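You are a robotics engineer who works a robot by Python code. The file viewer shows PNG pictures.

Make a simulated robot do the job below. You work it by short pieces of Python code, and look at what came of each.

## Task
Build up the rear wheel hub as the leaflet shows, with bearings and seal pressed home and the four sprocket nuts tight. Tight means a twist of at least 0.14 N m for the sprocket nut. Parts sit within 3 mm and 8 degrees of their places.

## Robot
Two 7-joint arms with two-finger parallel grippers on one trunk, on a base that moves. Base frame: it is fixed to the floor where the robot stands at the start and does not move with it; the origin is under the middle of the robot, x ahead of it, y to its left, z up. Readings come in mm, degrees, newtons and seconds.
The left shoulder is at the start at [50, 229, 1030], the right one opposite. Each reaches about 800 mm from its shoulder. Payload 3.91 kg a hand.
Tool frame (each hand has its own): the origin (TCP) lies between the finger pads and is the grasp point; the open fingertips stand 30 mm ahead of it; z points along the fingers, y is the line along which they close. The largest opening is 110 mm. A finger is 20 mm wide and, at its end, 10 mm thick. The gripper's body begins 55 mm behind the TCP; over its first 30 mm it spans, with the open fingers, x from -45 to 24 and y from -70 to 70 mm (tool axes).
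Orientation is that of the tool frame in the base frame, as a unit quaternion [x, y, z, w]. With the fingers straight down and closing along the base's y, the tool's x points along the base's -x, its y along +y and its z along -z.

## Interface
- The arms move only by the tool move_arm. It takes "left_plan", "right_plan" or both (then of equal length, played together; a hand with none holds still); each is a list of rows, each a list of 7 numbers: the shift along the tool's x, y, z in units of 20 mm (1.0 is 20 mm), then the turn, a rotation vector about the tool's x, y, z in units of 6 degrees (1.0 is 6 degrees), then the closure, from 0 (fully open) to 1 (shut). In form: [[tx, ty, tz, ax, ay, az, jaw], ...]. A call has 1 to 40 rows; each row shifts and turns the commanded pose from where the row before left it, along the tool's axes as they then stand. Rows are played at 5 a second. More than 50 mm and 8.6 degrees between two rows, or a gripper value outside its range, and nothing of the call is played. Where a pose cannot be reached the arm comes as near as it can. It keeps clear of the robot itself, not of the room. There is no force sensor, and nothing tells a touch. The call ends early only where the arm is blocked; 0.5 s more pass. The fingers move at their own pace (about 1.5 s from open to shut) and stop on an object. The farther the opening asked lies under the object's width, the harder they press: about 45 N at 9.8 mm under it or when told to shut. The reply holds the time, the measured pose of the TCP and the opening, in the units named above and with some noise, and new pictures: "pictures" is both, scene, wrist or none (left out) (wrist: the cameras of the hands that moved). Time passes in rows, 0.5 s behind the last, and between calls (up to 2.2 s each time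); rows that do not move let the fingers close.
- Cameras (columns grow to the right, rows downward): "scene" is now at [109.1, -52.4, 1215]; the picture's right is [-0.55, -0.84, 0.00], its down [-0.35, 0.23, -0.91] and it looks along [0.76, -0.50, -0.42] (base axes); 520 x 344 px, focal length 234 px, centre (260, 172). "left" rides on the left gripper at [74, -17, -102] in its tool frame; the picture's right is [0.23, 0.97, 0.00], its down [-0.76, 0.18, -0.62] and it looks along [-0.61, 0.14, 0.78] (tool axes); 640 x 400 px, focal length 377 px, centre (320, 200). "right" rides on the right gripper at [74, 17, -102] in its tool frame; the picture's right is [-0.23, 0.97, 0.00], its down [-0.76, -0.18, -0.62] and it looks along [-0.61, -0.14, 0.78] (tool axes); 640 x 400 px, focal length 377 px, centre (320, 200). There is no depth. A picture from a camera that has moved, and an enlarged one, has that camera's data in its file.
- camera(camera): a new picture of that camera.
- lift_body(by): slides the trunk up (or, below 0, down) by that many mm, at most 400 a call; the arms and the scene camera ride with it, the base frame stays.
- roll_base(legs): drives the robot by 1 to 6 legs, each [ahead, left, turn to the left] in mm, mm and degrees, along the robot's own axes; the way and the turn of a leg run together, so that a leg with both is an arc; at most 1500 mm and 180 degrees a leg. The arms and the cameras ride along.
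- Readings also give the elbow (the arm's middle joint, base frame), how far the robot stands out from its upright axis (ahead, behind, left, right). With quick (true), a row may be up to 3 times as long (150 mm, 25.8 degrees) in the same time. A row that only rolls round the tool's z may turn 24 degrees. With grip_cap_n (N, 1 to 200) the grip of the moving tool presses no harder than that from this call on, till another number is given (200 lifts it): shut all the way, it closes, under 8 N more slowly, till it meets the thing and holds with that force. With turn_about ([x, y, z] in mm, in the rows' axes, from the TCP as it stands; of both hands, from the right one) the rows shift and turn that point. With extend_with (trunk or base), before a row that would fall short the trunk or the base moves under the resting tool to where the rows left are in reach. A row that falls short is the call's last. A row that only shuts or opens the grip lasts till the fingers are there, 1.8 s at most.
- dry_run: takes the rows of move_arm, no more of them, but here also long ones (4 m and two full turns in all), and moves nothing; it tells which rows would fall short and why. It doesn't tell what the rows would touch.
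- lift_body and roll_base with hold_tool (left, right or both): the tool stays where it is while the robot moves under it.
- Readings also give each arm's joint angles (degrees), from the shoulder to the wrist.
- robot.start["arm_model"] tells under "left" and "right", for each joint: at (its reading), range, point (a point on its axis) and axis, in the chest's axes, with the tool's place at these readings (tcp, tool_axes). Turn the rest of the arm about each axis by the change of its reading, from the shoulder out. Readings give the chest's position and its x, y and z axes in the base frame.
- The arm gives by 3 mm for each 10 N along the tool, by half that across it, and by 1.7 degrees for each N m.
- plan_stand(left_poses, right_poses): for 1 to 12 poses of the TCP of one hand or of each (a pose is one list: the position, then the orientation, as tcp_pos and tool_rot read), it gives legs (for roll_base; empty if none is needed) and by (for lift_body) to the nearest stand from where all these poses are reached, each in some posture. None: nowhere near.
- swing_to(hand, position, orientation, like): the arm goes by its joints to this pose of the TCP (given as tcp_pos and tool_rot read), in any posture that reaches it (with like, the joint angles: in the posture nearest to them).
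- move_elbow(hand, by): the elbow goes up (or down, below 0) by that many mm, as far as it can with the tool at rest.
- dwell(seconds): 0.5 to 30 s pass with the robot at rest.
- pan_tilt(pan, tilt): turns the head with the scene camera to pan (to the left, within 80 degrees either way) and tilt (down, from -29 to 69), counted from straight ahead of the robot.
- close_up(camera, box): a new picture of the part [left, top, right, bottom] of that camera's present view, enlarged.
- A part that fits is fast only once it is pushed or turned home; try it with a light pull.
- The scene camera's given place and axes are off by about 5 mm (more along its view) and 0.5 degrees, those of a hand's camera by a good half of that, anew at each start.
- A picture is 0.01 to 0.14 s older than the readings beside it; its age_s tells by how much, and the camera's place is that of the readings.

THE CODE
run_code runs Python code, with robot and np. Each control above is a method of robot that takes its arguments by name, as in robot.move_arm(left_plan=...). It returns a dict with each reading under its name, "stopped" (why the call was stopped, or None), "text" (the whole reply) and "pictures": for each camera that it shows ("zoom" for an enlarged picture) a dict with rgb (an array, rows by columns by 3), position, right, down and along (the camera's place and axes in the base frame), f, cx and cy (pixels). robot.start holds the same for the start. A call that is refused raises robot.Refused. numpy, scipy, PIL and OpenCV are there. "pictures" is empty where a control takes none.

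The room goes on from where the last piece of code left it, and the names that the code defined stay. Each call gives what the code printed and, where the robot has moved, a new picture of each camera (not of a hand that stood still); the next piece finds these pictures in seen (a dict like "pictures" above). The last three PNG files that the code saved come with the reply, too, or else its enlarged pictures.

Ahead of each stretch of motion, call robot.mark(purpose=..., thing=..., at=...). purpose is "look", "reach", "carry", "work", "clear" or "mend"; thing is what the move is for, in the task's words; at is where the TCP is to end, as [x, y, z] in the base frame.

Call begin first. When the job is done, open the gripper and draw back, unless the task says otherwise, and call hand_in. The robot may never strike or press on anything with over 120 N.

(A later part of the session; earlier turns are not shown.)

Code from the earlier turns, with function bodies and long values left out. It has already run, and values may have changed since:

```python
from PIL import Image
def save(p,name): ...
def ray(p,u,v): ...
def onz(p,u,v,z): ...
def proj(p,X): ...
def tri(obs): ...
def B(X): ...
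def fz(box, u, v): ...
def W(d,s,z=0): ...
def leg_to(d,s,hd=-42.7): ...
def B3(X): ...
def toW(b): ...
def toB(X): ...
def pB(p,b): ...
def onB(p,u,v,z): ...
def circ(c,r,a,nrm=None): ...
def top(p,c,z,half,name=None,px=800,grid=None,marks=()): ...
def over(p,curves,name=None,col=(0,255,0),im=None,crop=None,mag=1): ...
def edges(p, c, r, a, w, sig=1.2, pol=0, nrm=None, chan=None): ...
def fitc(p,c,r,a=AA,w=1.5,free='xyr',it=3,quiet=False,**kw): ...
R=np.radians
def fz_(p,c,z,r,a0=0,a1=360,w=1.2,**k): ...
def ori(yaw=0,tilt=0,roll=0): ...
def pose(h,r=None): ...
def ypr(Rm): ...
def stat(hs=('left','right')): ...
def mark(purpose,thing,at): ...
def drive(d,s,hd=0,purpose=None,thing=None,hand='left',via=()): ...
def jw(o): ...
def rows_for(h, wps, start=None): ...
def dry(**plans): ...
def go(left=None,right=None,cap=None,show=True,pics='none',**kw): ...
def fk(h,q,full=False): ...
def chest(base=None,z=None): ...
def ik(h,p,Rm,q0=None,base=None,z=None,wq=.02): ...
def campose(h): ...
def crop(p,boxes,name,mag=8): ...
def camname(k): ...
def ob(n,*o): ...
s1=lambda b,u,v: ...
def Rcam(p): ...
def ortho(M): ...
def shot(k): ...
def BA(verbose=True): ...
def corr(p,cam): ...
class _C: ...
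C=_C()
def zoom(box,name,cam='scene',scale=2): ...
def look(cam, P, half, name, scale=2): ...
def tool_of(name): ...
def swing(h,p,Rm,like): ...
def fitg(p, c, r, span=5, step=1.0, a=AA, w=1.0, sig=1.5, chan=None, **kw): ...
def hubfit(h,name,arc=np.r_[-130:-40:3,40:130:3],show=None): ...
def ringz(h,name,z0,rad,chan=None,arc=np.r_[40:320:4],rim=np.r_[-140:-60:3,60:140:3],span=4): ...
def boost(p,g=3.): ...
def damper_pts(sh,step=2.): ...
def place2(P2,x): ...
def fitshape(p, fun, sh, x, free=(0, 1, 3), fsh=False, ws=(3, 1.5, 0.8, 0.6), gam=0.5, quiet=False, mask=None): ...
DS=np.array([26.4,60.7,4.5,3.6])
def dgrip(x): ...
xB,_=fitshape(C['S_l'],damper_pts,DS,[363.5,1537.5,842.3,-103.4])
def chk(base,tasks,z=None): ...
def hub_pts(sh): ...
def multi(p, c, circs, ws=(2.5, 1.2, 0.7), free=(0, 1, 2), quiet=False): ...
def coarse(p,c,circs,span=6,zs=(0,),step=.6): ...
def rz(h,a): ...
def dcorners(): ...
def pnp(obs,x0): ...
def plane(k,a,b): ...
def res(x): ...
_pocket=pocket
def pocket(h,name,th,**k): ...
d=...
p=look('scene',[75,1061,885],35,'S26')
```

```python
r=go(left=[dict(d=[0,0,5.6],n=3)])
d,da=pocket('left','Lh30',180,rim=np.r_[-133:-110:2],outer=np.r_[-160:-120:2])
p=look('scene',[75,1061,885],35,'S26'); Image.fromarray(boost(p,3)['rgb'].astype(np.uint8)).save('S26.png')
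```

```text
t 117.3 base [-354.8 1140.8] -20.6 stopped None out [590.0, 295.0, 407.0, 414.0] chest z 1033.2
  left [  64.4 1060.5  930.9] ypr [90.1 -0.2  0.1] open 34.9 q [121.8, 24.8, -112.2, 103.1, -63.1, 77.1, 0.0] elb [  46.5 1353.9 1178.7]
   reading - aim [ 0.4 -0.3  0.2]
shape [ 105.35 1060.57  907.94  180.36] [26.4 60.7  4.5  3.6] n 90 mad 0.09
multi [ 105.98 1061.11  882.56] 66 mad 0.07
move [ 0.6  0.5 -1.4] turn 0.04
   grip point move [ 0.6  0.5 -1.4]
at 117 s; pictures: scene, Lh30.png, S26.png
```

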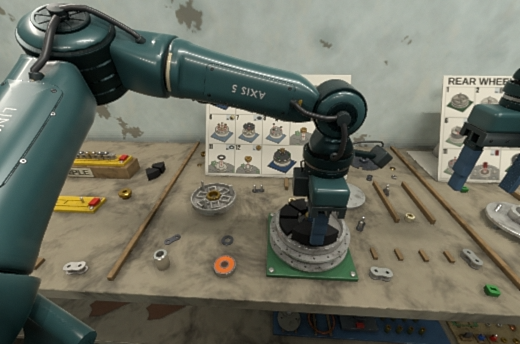

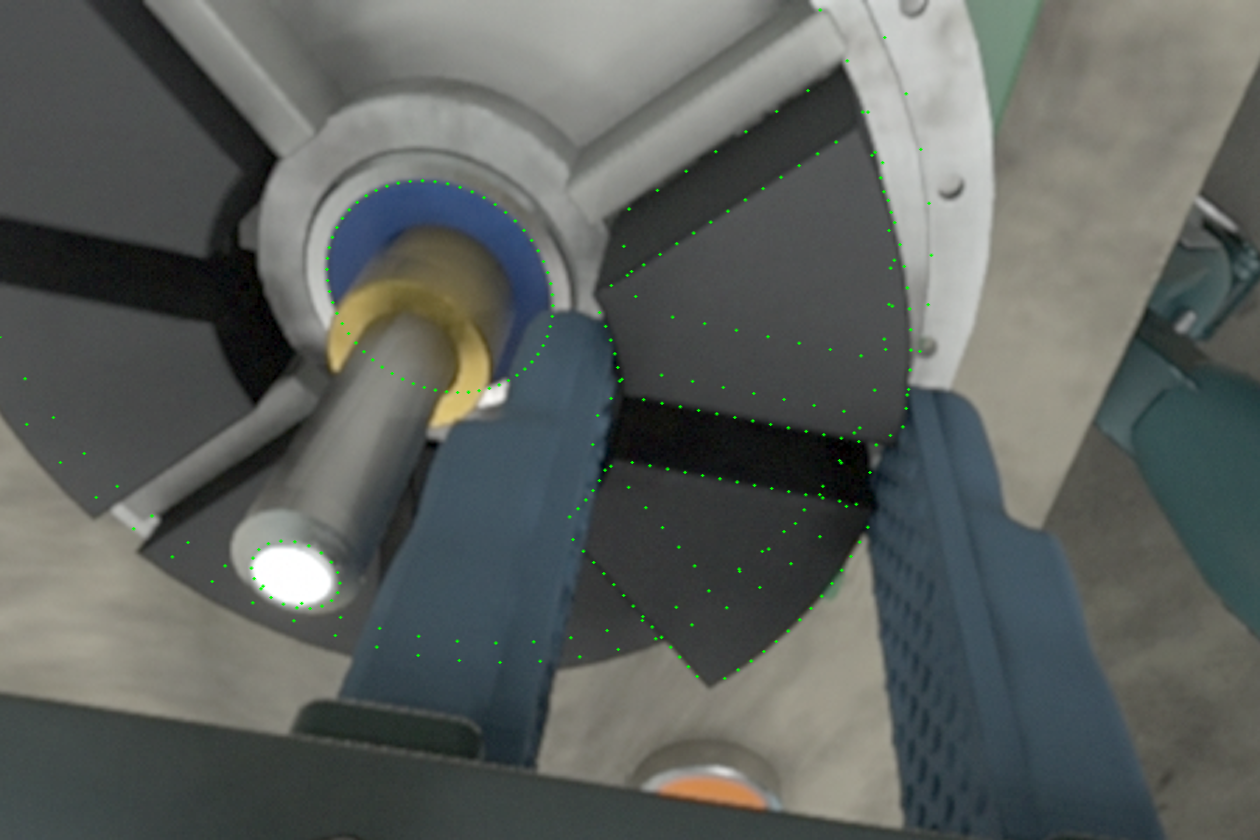

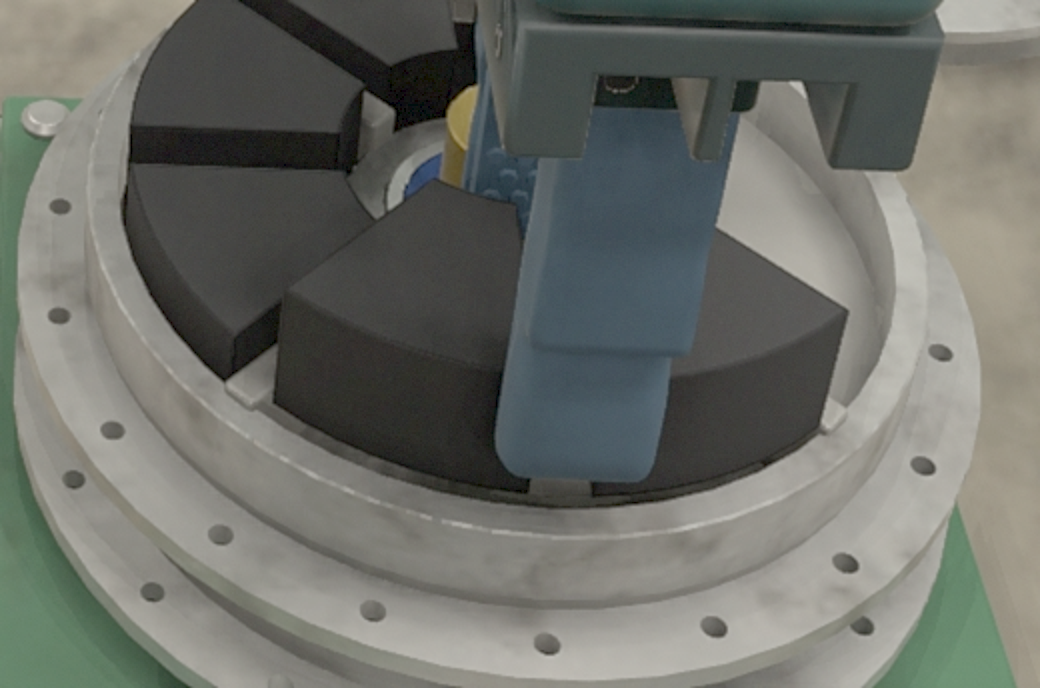

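```python
r=go(left=[dict(d=[.45,.5,.2],n=1)])
d,da=pocket('left','Lh31',180,rim=np.r_[-133:-110:2],outer=np.r_[-160:-120:2])
if np.hypot(*d[:2])<.55:
    r=go(left=[dict(d=[0,0,-4.5],n=3)])
    d,da=pocket('left','Lh32',180,rim=np.r_[-133:-110:2],outer=np.r_[-160:-120:2])
    if d[2]>.8:
        r=go(left=[dict(d=[0,0,-(13.2-d[2])],n=3)])
        d,da=pocket('left','Lh33',180,rim=np.r_[-133:-110:2],outer=np.r_[-160:-120:2])
p=look('scene',[75,1061,885],35,'S26'); Image.fromarray(boost(p,3)['rgb'].astype(np.uint8)).save('S26.png')
```

```text
t 117.7 base [-354.8 1140.8] -20.6 stopped None out [590.0, 295.0, 408.0, 414.0] chest z 1033.2
  left [  63.7 1062.1  931.8] ypr [90.1 -0.2  0.1] open 34.9 q [121.9, 24.9, -112.2, 103.2, -63.1, 77.2, -0.1] elb [  45.6 1356.4 1178.4]
   reading - aim [-0.8  0.8  0.9]
shape [ 103.46 1060.7   908.37  180.38] [26.4 60.7  4.5  3.6] n 87 mad 0.08
multi [ 104.15 1060.47  881.84] 64 mad 0.05
move [ 0.7 -0.2 -2.5] turn 0.02
   grip point move [ 0.7 -0.2 -2.5]
at 118 s; pictures: scene, Lh31.png, S26.png
```

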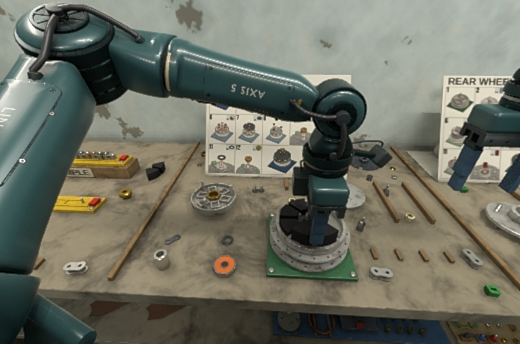

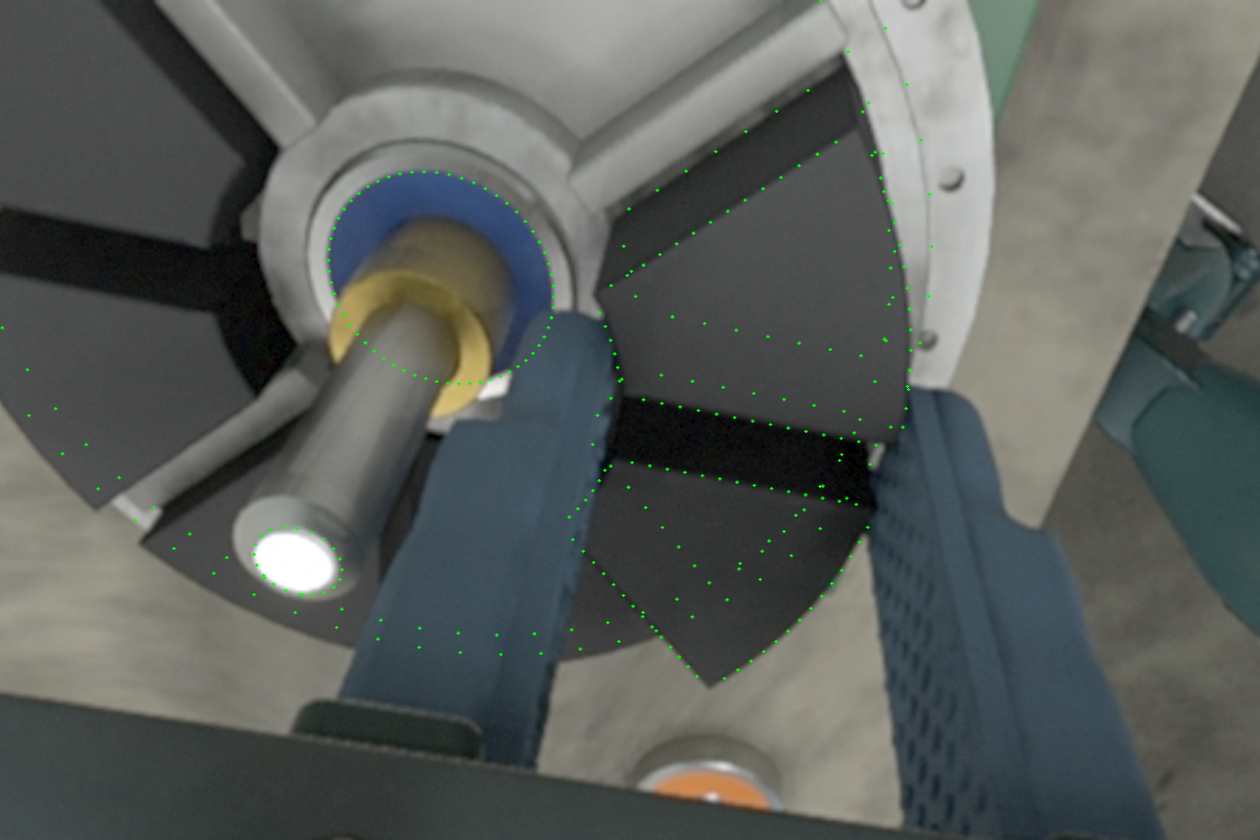

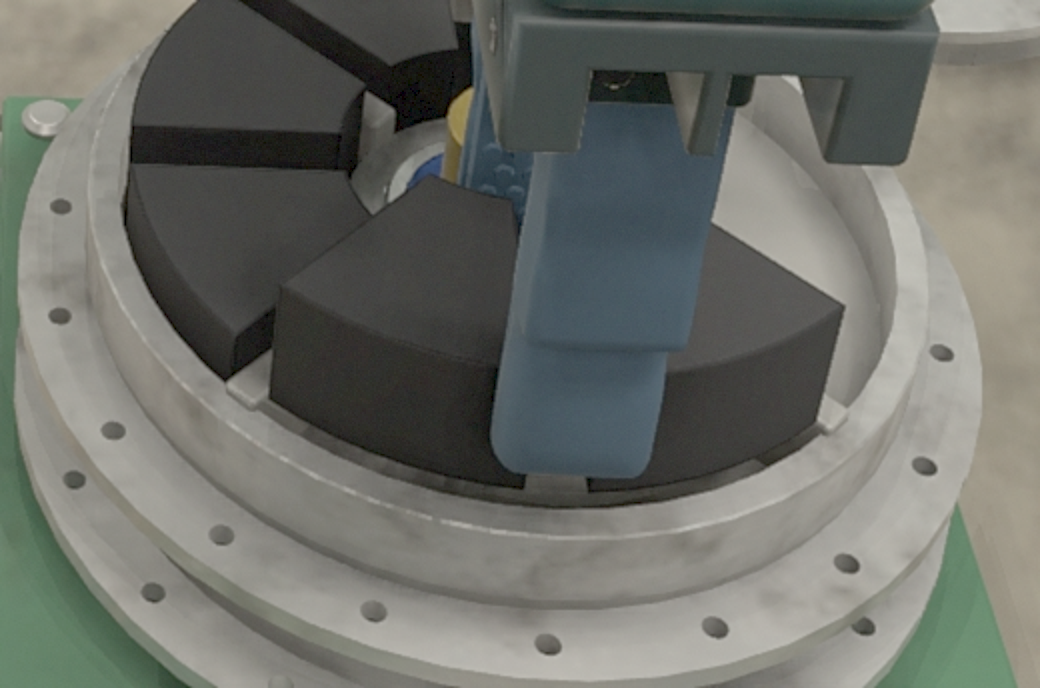

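```python
r=go(left=[dict(d=[.2,-.1,-5.5],n=3)])
d,da=pocket('left','Lh32',180,rim=np.r_[-133:-110:2],outer=np.r_[-160:-120:2])
if d[2]>.8:
    r=go(left=[dict(d=[0,0,-(13.2-d[2])],n=3)])
    d,da=pocket('left','Lh33',180,rim=np.r_[-133:-110:2],outer=np.r_[-160:-120:2])
p=look('scene',[75,1061,885],35,'S26'); Image.fromarray(boost(p,3)['rgb'].astype(np.uint8)).save('S26.png')
```

```text
t 118.6 base [-354.8 1140.8] -20.6 stopped None out [590.0, 295.0, 407.0, 414.0] chest z 1033.3
  left [  65.6 1059.8  926.7] ypr [90.   0.   0.1] open 34.9 q [121.3, 24.8, -112.5, 103.0, -63.5, 76.8, -0.1] elb [  46.5 1355.9 1177.7]
   reading - aim [ 0.9 -1.4  1.3]
shape [ 105.92 1060.91  903.89  180.37] [26.4 60.7  4.5  3.6] n 85 mad 0.11
multi [ 105.62 1060.9   881.77] 63 mad 0.09
move [-0.3 -0.   1.9] turn 0.03
   grip point move [-0.3 -0.   1.9]
t 119.5 base [-354.8 1140.8] -20.6 stopped None out [590.0, 295.0, 405.0, 414.0] chest z 1033.5
  left [  65.  1060.8  915.1] ypr [90.   0.   0.1] open 34.9 q [121.1, 24.4, -114.0, 103.7, -64.1, 74.9, 0.1] elb [  47.2 1354.3 1177. ]
   reading - aim [ 0.3 -0.4  1. ]
shape [ 106.34 1060.32  894.2   180.39] [26.4 60.7  4.5  3.6] n 83 mad 0.08
multi [ 106.16 1060.53  882.39] 61 mad 0.07
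move [-0.2  0.2 12.2] turn 0.01
   grip point move [-0.2  0.2 12.2]
at 120 s; pictures: scene, left, Lh32.png, Lh33.png, S26.png
```

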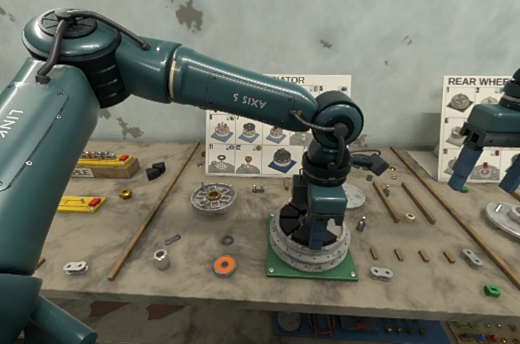

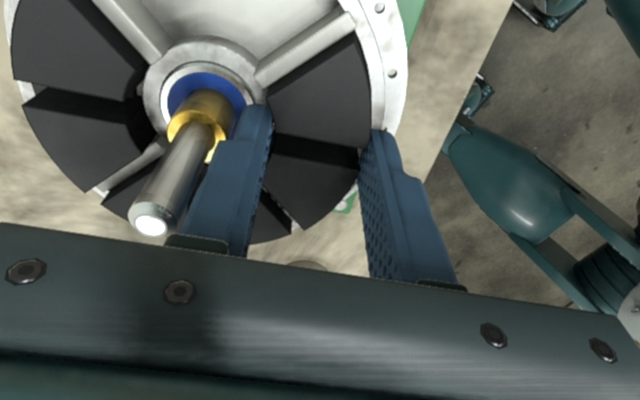

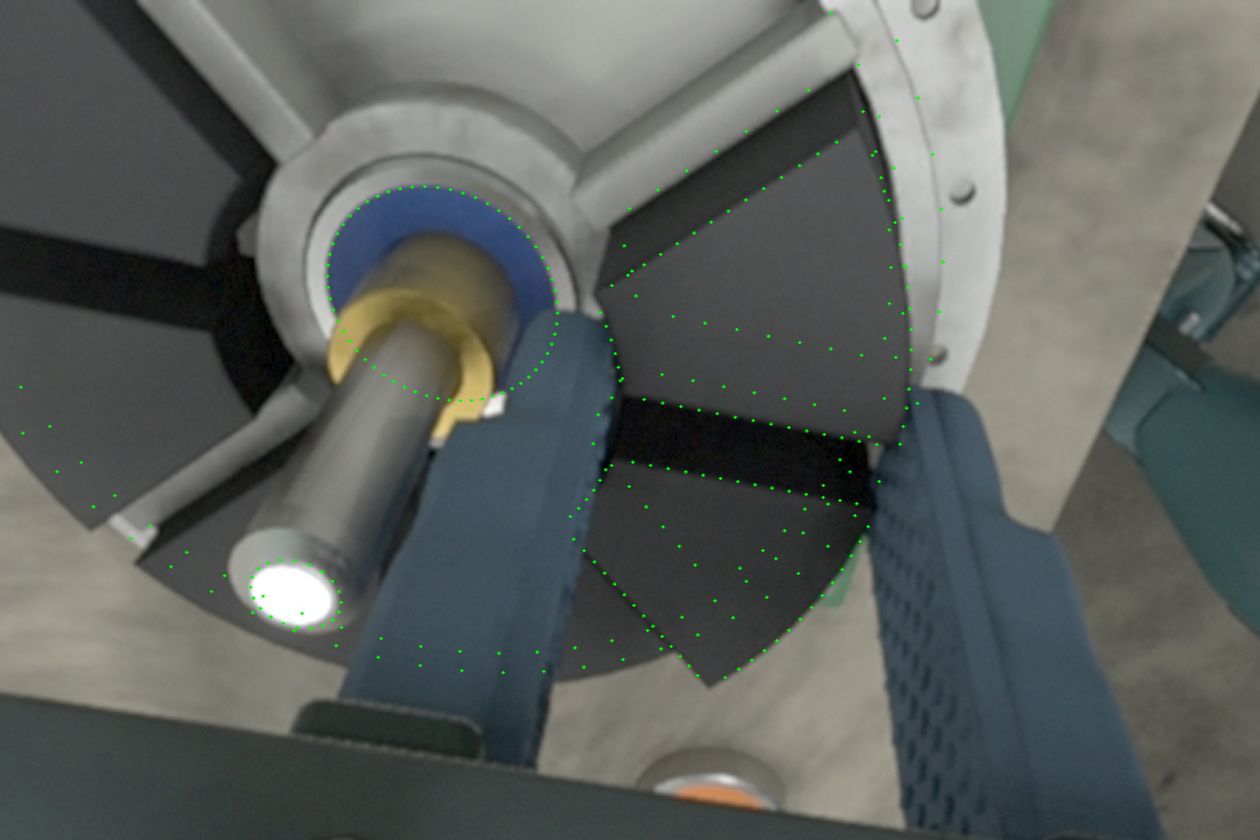

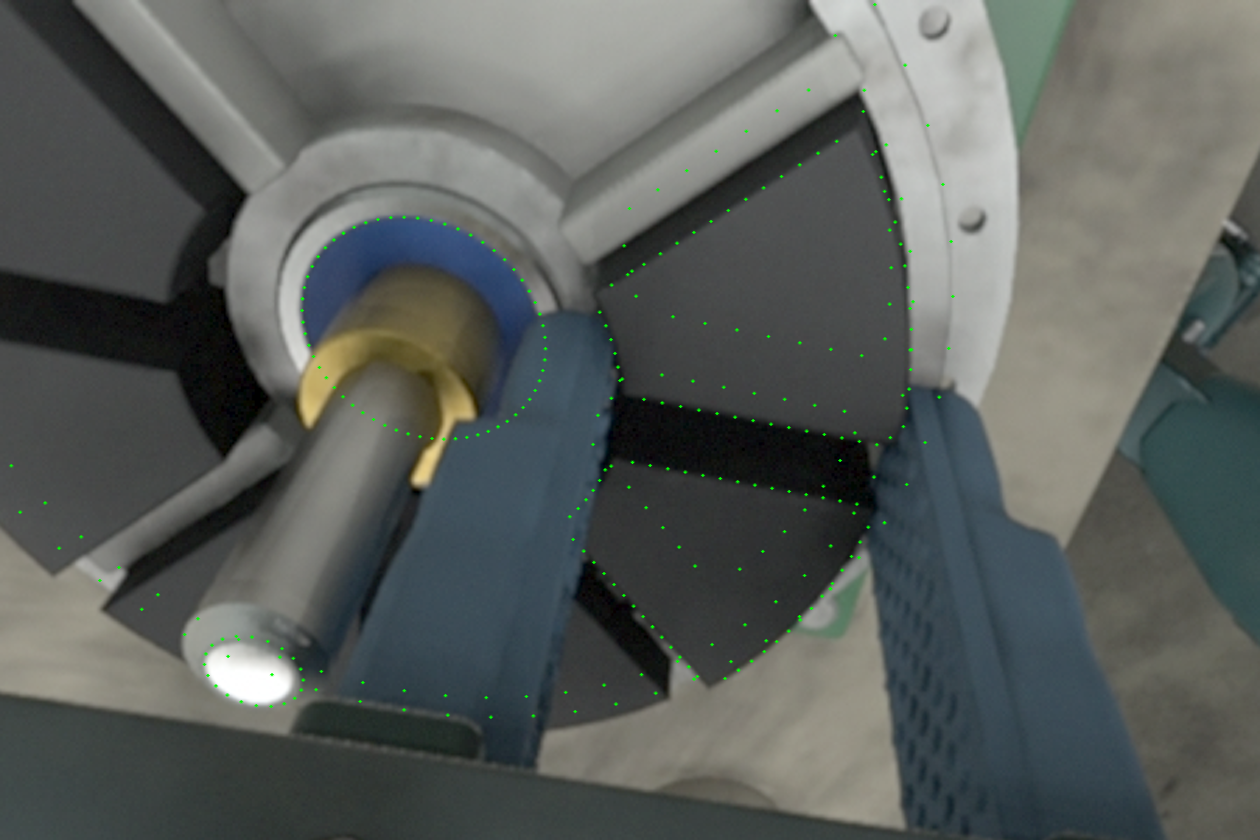

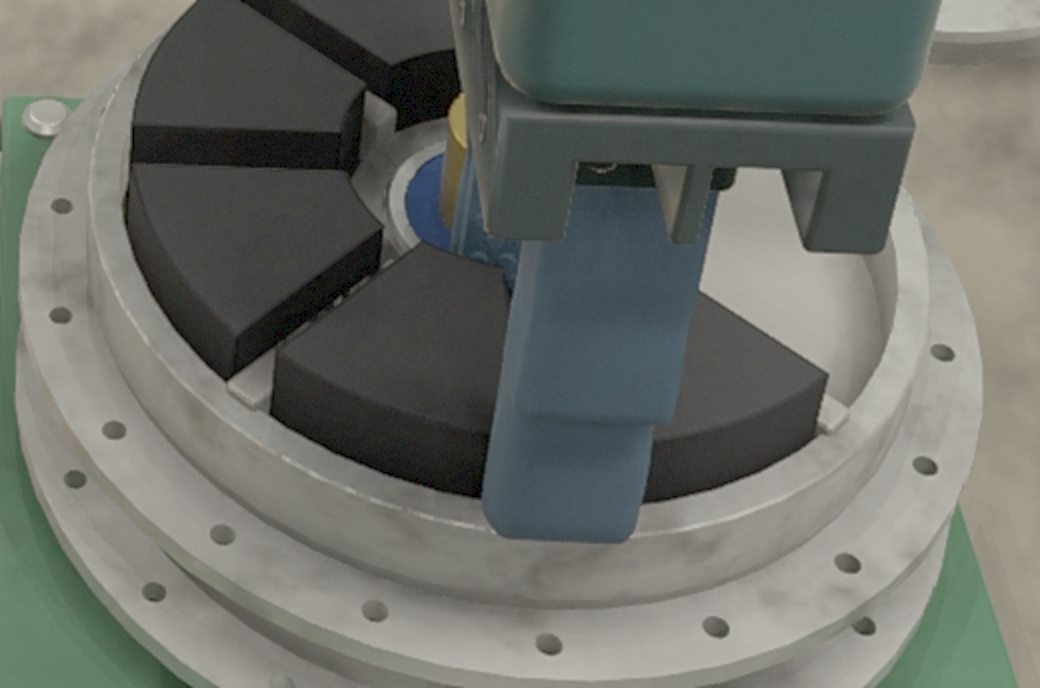

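```python
xB,_=fitshape(C['S_dB'],damper_pts,DS,xB); gB=dgrip(xB); print(gB)
mark('clear','damper',[64,1061,990])
r=go(left=[dict(n=1,o=41)],show=False)
mark('reach','last damper',gB+[0,0,21.5])
PL=[dict(d=[-.8,0,14],n=2),dict(d=[-1,0,62],n=2),dict(p=[300,1440,975],R=ori(xB[3]+270),o=50,v=42),dict(p=[gB[0]-6,gB[1]-5,925]),dict(p=[gB[0],gB[1],895],v=30)]
dry(left=PL); r=go(left=PL)
p=look('left',gB,55,'Lh34'); x,_=fitshape(p,damper_pts,DS,xB,free=(0,1,2,3),ws=(4,2.5,1.5,.8,.6)); dL=dgrip(x)-tool_of('Lh34')[0]; aL=(x[3]-90-ypr(tool_of('Lh34')[1])[0]+180)%360-180; print(dL,aL)
over(boost(p),[place2(damper_pts(DS)[0],x)[0]],'Lh34')
```

```text
shape [ 362.96 1535.01  842.3  -103.43] [26.4 60.7  4.5  3.6] n 91 mad 0.06
[ 353.1 1493.8  842.3]
20 rows: every row is in reach
t 124.6 base [-354.8 1140.8] -20.6 stopped None out [636.0, 295.0, 638.0, 414.0] chest z 1031.2
  left [ 351.7 1494.8  895.4] ypr [166.6   0.    0.2] open 49.9 q [104.6, 46.4, -123.0, 25.6, -65.6, 89.8, -16.8] elb [  52.6 1458.8 1078.5]
   reading - aim [-1.4  1.   0.4]
shape [ 369.05 1535.32  860.65 -103.94] [26.4 60.7  4.5  3.6] n 71 mad 0.11
[  8.    0.1 -33.3] -0.6811028438045241
at 125 s; pictures: scene, left, Lh34.png
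```

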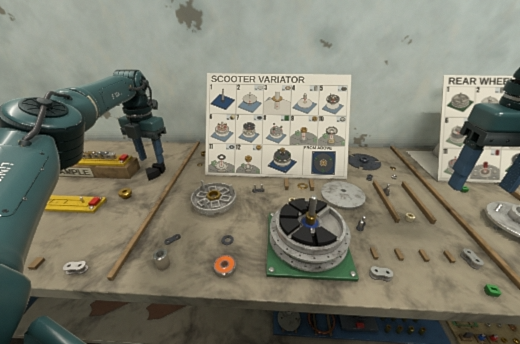

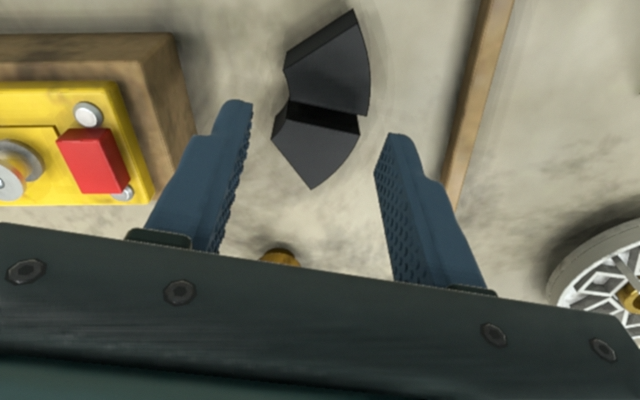

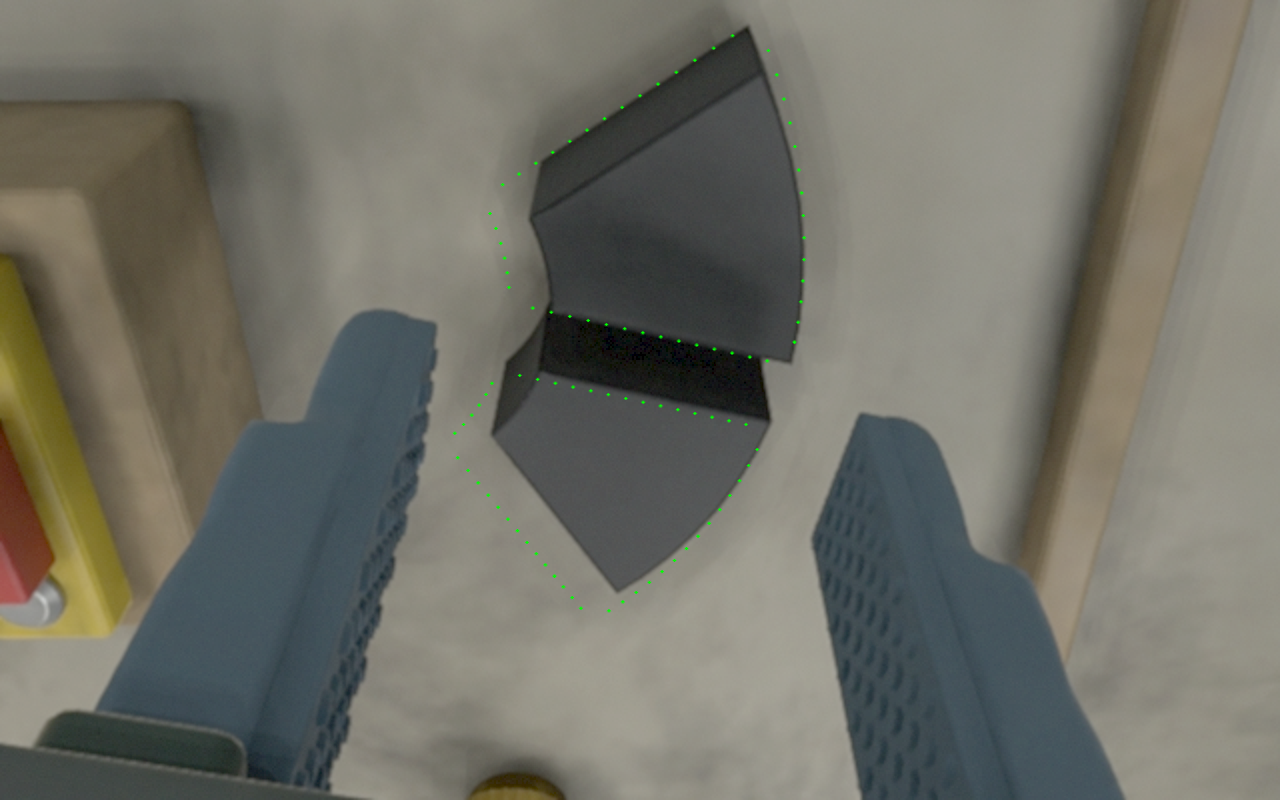

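```python
p=C['Lh34']; a=onB(p,792,361,842.3); b=onB(p,770,421,842.3); m=(a+b)/2; x0=np.array([m[0]-60.5*np.cos(R(-103.4)),m[1]-60.5*np.sin(R(-103.4)),842.3,-103.4])
x,_=fitshape(p,damper_pts,DS,x0,ws=(2,1.2)); x,_=fitshape(p,damper_pts,DS,x,free=(0,1,2,3),ws=(1,.7,.6)); xB=x
dL=dgrip(x)-tool_of('Lh34')[0]; aL=(x[3]-90-ypr(tool_of('Lh34')[1])[0]+180)%360-180; print(dL,aL)
assert abs(dL[:2]).max()<6 and abs(dL[2]+52.5)<3
r=go(left=[dict(d=[dL[0],dL[1],-14],n=1,R=rz('left',aL),o=47),dict(d=[0,0,dL[2]+21.5+14],n=2)])
p=look('left',gB,55,'Lh35'); t,Rt=tool_of('Lh35'); x,_=fitshape(p,damper_pts,DS,xB,free=(0,1,3),ws=(2.5,1.5)); x,_=fitshape(p,damper_pts,DS,x,free=(0,1,2,3),ws=(1,.7,.6)); dL=dgrip(x)-t; aL=(x[3]-90-ypr(Rt)[0]+180)%360-180; print(dL,aL)
over(boost(p),[place2(damper_pts(DS)[0],x)[0]],'Lh35')
```

```text
shape [ 359.61 1532.29  842.3  -103.82] [26.4 60.7  4.5  3.6] n 96 mad 0.14
shape [ 359.02 1532.37  841.19 -103.79] [26.4 60.7  4.5  3.6] n 96 mad 0.05
[ -1.9  -2.9 -52.8] -0.5307872799903635
t 125.6 base [-354.8 1140.8] -20.6 stopped None out [637.0, 295.0, 635.0, 414.0] chest z 1031.2
  left [ 350.7 1492.9  864.3] ypr [166.1  -0.1  -0.1] open 47.0 q [102.1, 48.2, -122.5, 29.7, -65.6, 85.9, -15.2] elb [  54.6 1468.4 1068.3]
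   reading - aim [-0.5  2.1  0.6]
shape [ 358.65 1530.93  841.19 -103.72] [26.4 60.7  4.5  3.6] n 96 mad 0.13
shape [ 359.07 1530.91  841.76 -103.78] [26.4 60.7  4.5  3.6] n 92 mad 0.04
[ -0.3  -0.4 -20.8] -0.05066782605786102
at 126 s; pictures: scene, left, Lh35.png
```

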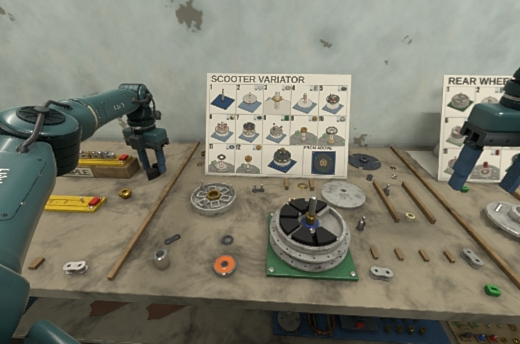

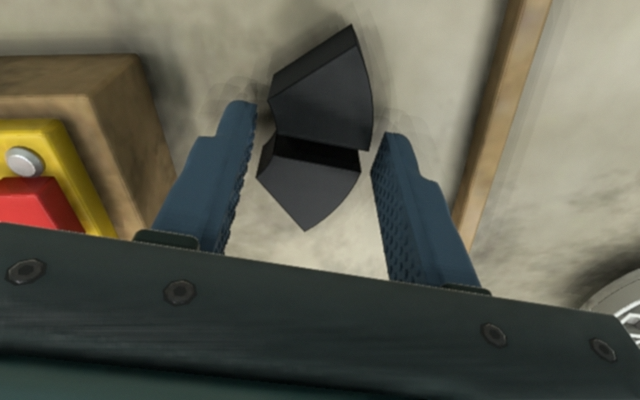

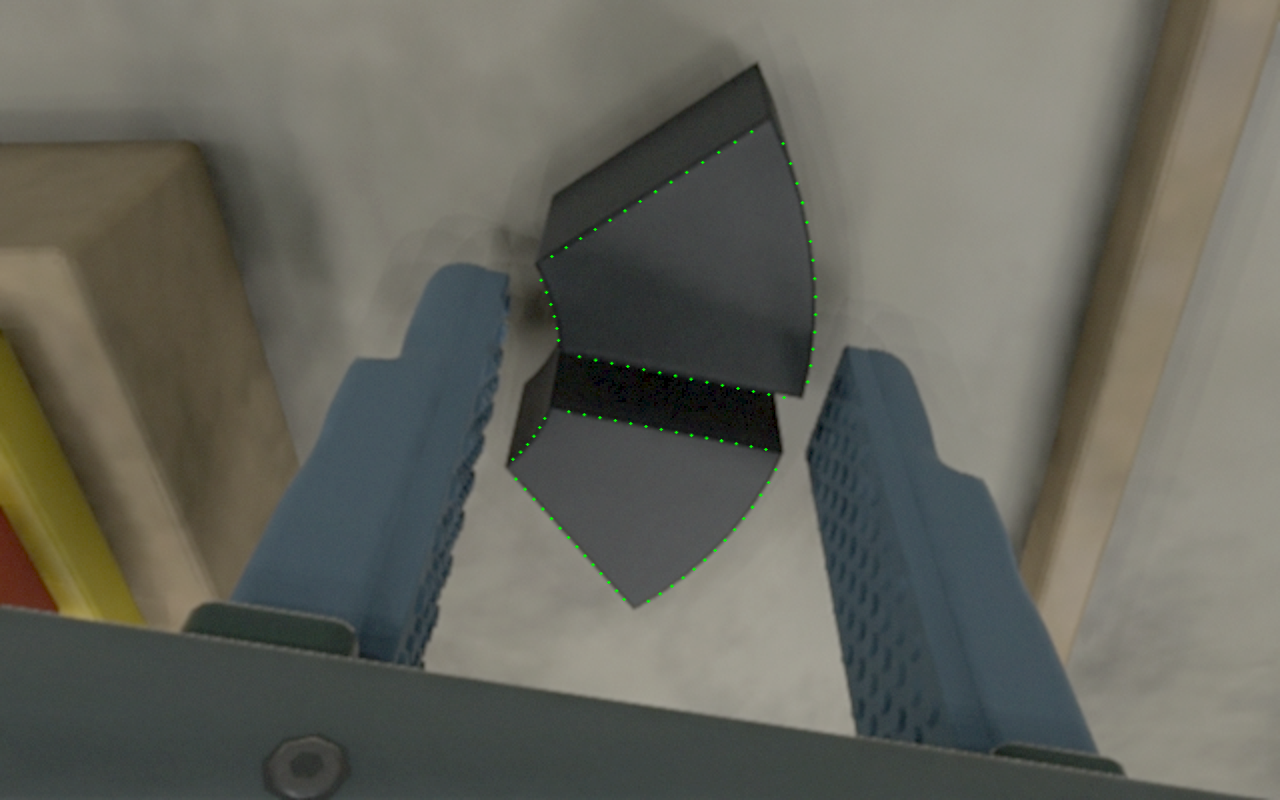

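```python
r=go(left=[dict(n=1,o=0)],cap=25)
assert 33<r['left_opening']<38
mark('carry','damper',[108,1019,913])
PL=[dict(d=[-2,0,25],n=2),dict(p=[300,1420,970]),dict(p=[150,1130,1000],R=ori(180.4)),dict(p=[110,1030,1000]),dict(p=[108.5,1016.5,985],n=1),dict(p=[108.5,1016.5,945],n=2),dict(p=[108.5,1016.8,932],n=2)]
dry(left=PL); r=go(left=PL)
d,da=pocket('left','Lh36',270,rim=[],outer=np.r_[-70:-20:2])
p=look('scene',[108,1035,885],35,'S27'); Image.fromarray(boost(p,3)['rgb'].astype(np.uint8)).save('S27.png')
```

```text
t 126.7 base [-354.8 1140.8] -20.6 stopped None out [637.0, 295.0, 635.0, 414.0] chest z 1031.2
  left [ 350.7 1492.8  864.2] ypr [166.1  -0.1  -0.1] open 35.2 q [102.1, 48.2, -122.5, 29.8, -65.6, 85.8, -15.1] elb [  50.2 1467.2 1064.8]
   reading - aim [-0.5  2.   0.5]
21 rows: every row is in reach
t 131.3 base [-354.8 1140.8] -20.6 stopped None out [590.0, 295.0, 368.0, 414.0] chest z 1033.0
  left [ 109.8 1017.6  930.7] ypr [-179.4    0.    -0.1] open 35.1 q [118.2, 16.4, -112.9, 86.1, -61.5, 79.3, 82.3] elb [  49.3 1307.4 1168.9]
   reading - aim [ 1.3  0.8 -1.3]
shape [ 107.98 1057.88  910.43  270.5 ] [26.4 60.7  4.5  3.6] n 76 mad 0.06
multi [ 104.93 1058.85  881.42] 77 mad 0.10
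move [-3.1  1.  -5. ] turn -0.10
   grip point move [-3.1  1.  -5. ]
at 131 s; pictures: scene, left, Lh36.png, S27.png
```

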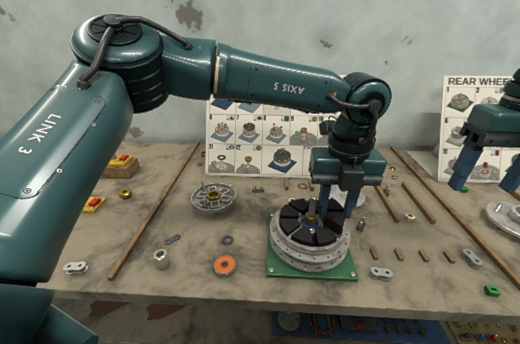

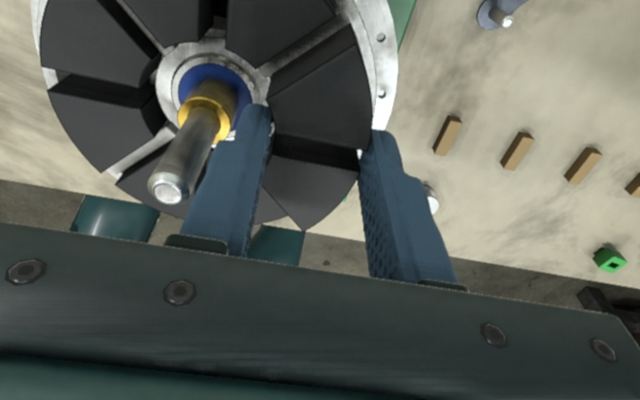

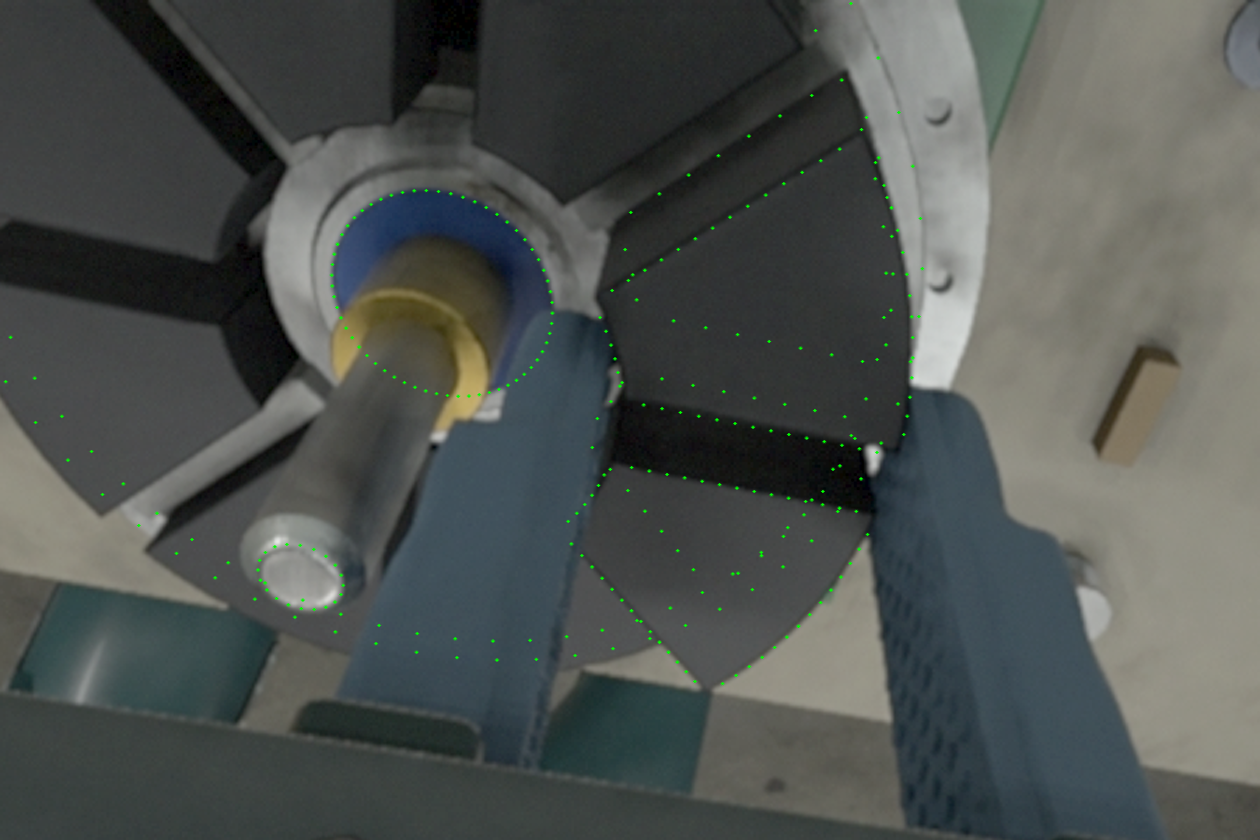

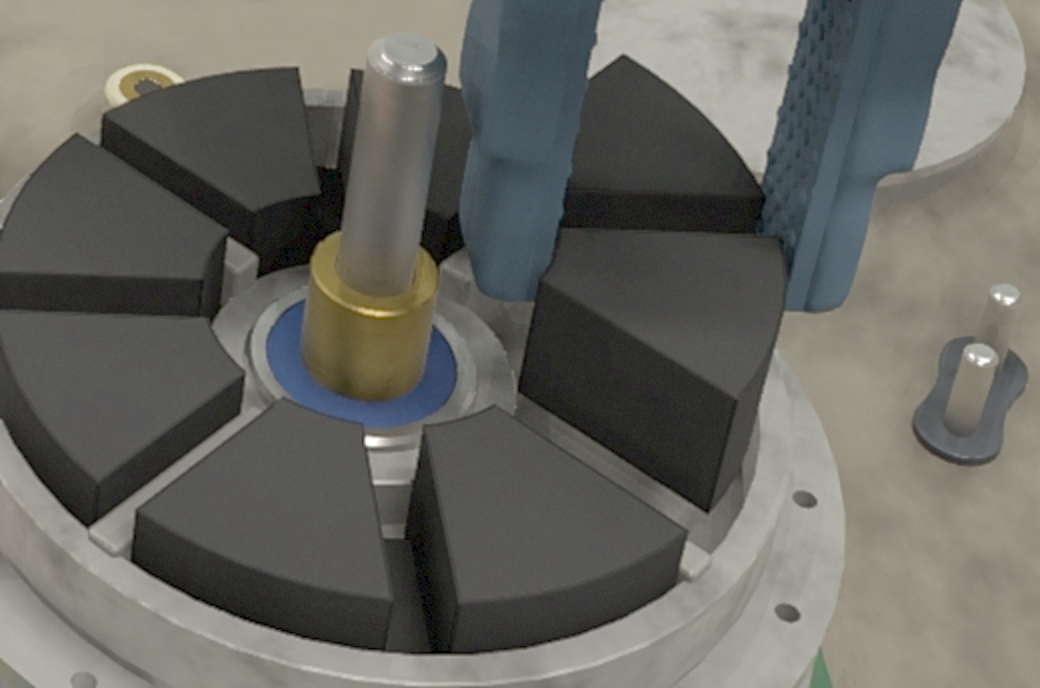

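```python
kw=dict(rim=[],outer=np.r_[-70:-20:2]); out=np.array([0,-.3])
for i in range(3):
    e=d[:2]+out
    if np.hypot(*e)<.55 and d[2]>-3.6: break
    r=go(left=[dict(d=[e[0]*.9,e[1]*.9,min(0,d[2]+2.7)],n=2 if np.hypot(*e)>2 else 1,R=rz('left',da if abs(da)>.3 else 0))],show=False)
    d,da=pocket('left','Lh37',270,**kw)
if np.hypot(*(d[:2]+out))<.55:
    r=go(left=[dict(d=[0,0,d[2]-3],n=3)])
    d,da=pocket('left','Lh38',270,**kw)
    if d[2]>.8:
        r=go(left=[dict(d=[0,0,-(13.2-d[2])],n=3)])
        d,da=pocket('left','Lh39',270,**kw)
p=look('scene',[108,1050,885],45,'S27'); Image.fromarray(boost(p,3)['rgb'].astype(np.uint8)).save('S27.png')
```

```text
shape [ 105.49 1058.39  908.65  270.48] [26.4 60.7  4.5  3.6] n 78 mad 0.07
multi [ 105.09 1059.06  882.02] 75 mad 0.09
move [-0.4  0.7 -2.6] turn -0.08
   grip point move [-0.5  0.7 -2.6]
shape [ 105.49 1058.25  908.65  270.53] [26.4 60.7  4.5  3.6] n 76 mad 0.06
multi [ 105.4  1059.49  882.3 ] 76 mad 0.10
move [-0.1  1.2 -2.3] turn -0.13
   grip point move [-0.2  1.2 -2.3]
shape [ 104.49 1058.98  908.3   270.45] [26.4 60.7  4.5  3.6] n 78 mad 0.06
multi [ 105.27 1059.02  881.83] 75 mad 0.11
move [ 0.8  0.  -2.5] turn -0.05
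   grip point move [ 0.7  0.  -2.5]
at 133 s; pictures: scene, left, Lh37.png, S27.png
```

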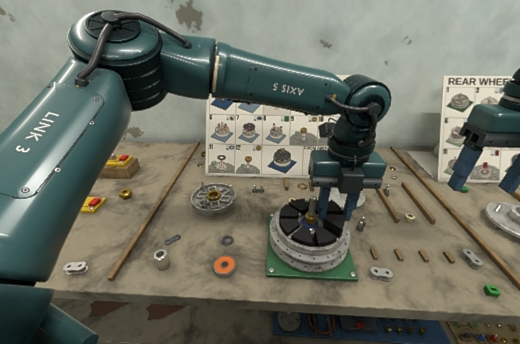

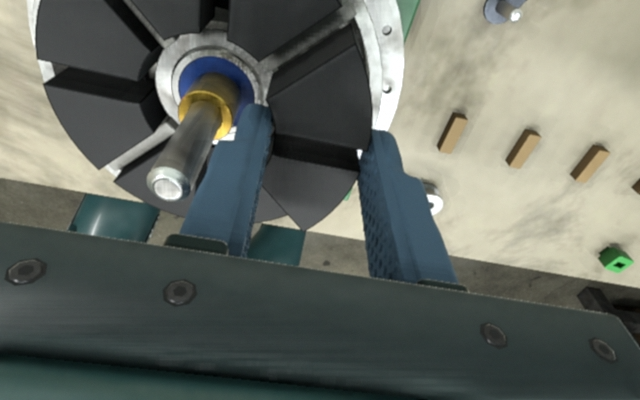

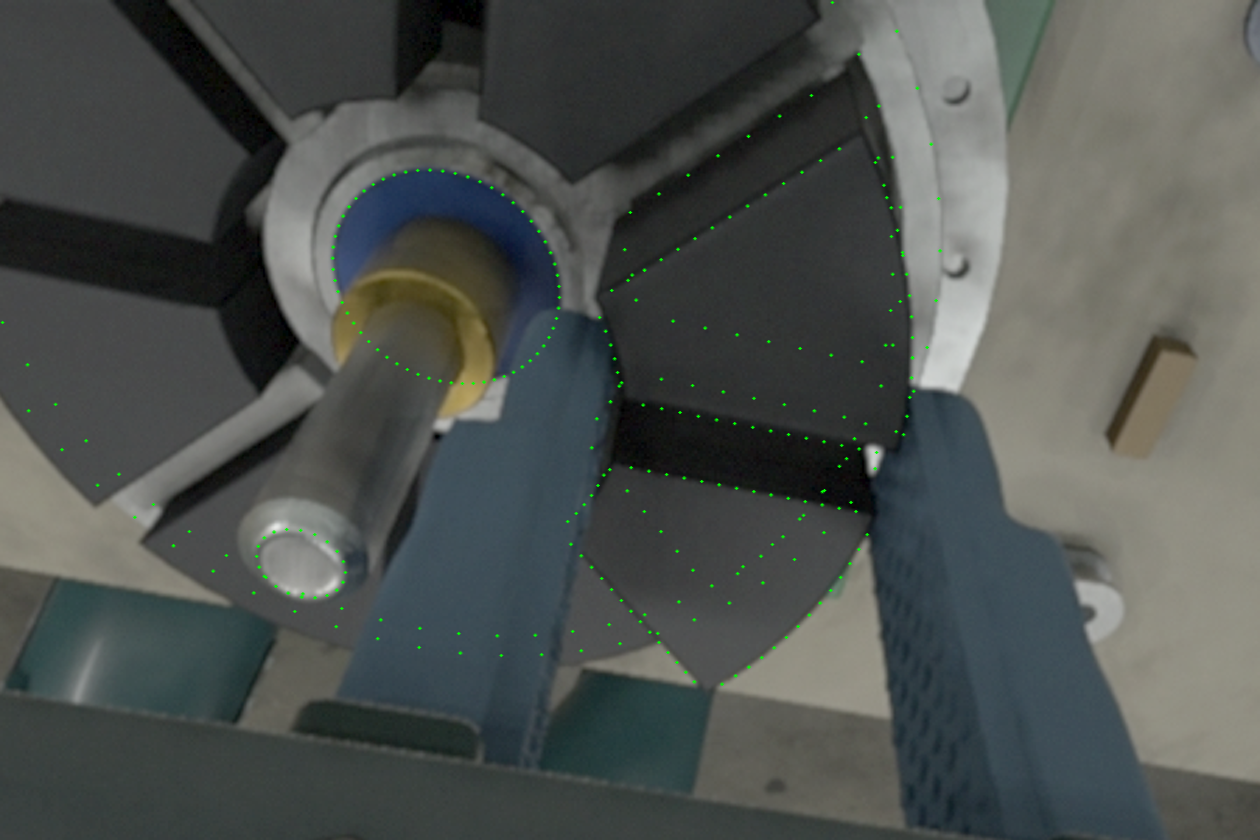

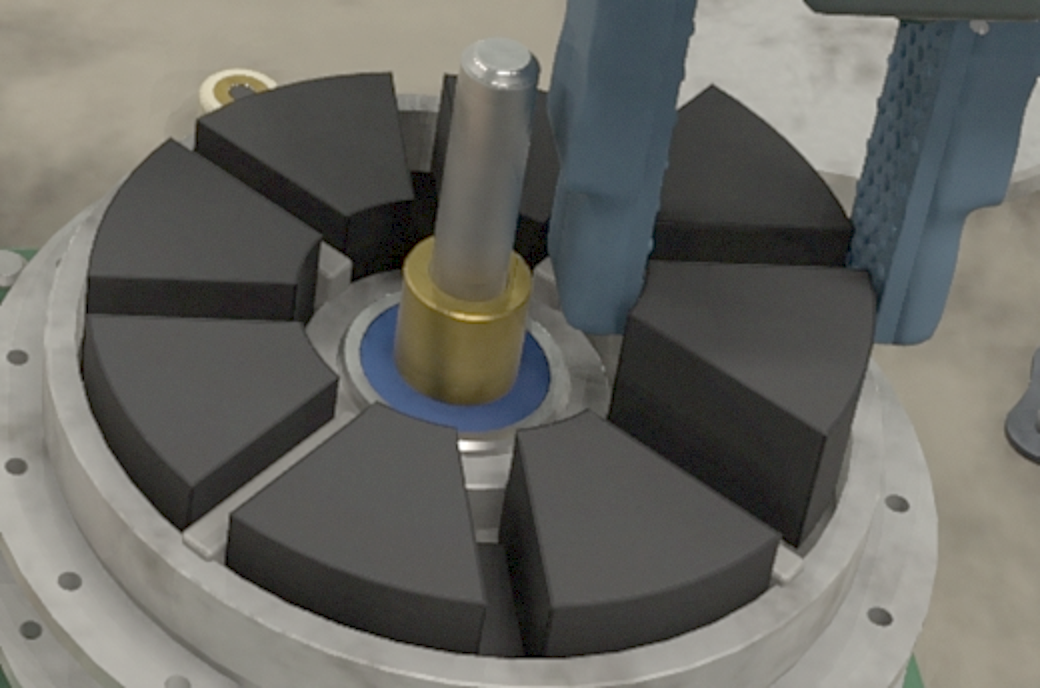

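```python
r=go(left=[dict(d=[.5,-.4,-.6],n=1),dict(d=[0,0,-4.8],n=2)])
d,da=pocket('left','Lh38',270,**kw)
if d[2]>.8:
    r=go(left=[dict(d=[0,0,-(13.2-d[2])],n=3)])
    d,da=pocket('left','Lh39',270,**kw)
p=look('scene',[108,1050,885],45,'S27'); Image.fromarray(boost(p,3)['rgb'].astype(np.uint8)).save('S27.png')
```

```text
t 134.0 base [-354.8 1140.8] -20.6 stopped None out [590.0, 295.0, 367.0, 414.0] chest z 1033.3
  left [ 106.6 1018.2  924.3] ypr [-179.4    0.    -0.1] open 35.1 q [118.6, 16.2, -114.3, 87.2, -61.1, 77.5, 82.8] elb [  49.6 1306.1 1175. ]
   reading - aim [1.  0.1 0. ]
shape [ 104.12 1058.29  902.76  270.64] [26.4 60.7  4.5  3.6] n 78 mad 0.08
multi [ 104.73 1059.13  881.56] 75 mad 0.11
move [0.6 0.8 2.8] turn -0.24
   grip point move [0.4 0.8 2.8]
t 135.0 base [-354.8 1140.8] -20.6 stopped None out [590.0, 295.0, 366.0, 414.0] chest z 1033.3
  left [ 106.9 1016.8  913.6] ypr [-179.4    0.1   -0.2] open 35.1 q [117.7, 16.2, -114.9, 87.7, -61.9, 76.5, 83.2] elb [  51.2 1304.5 1164.1]
   reading - aim [ 1.3 -1.4 -0.3]
shape [ 104.26 1058.76  892.36  270.64] [26.4 60.7  4.5  3.6] n 79 mad 0.12
multi [ 105.23 1059.26  880.92] 76 mad 0.11
move [ 1.   0.5 12.6] turn -0.24
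   grip point move [ 0.8  0.5 12.6]
at 135 s; pictures: scene, left, Lh38.png, Lh39.png, S27.png
```

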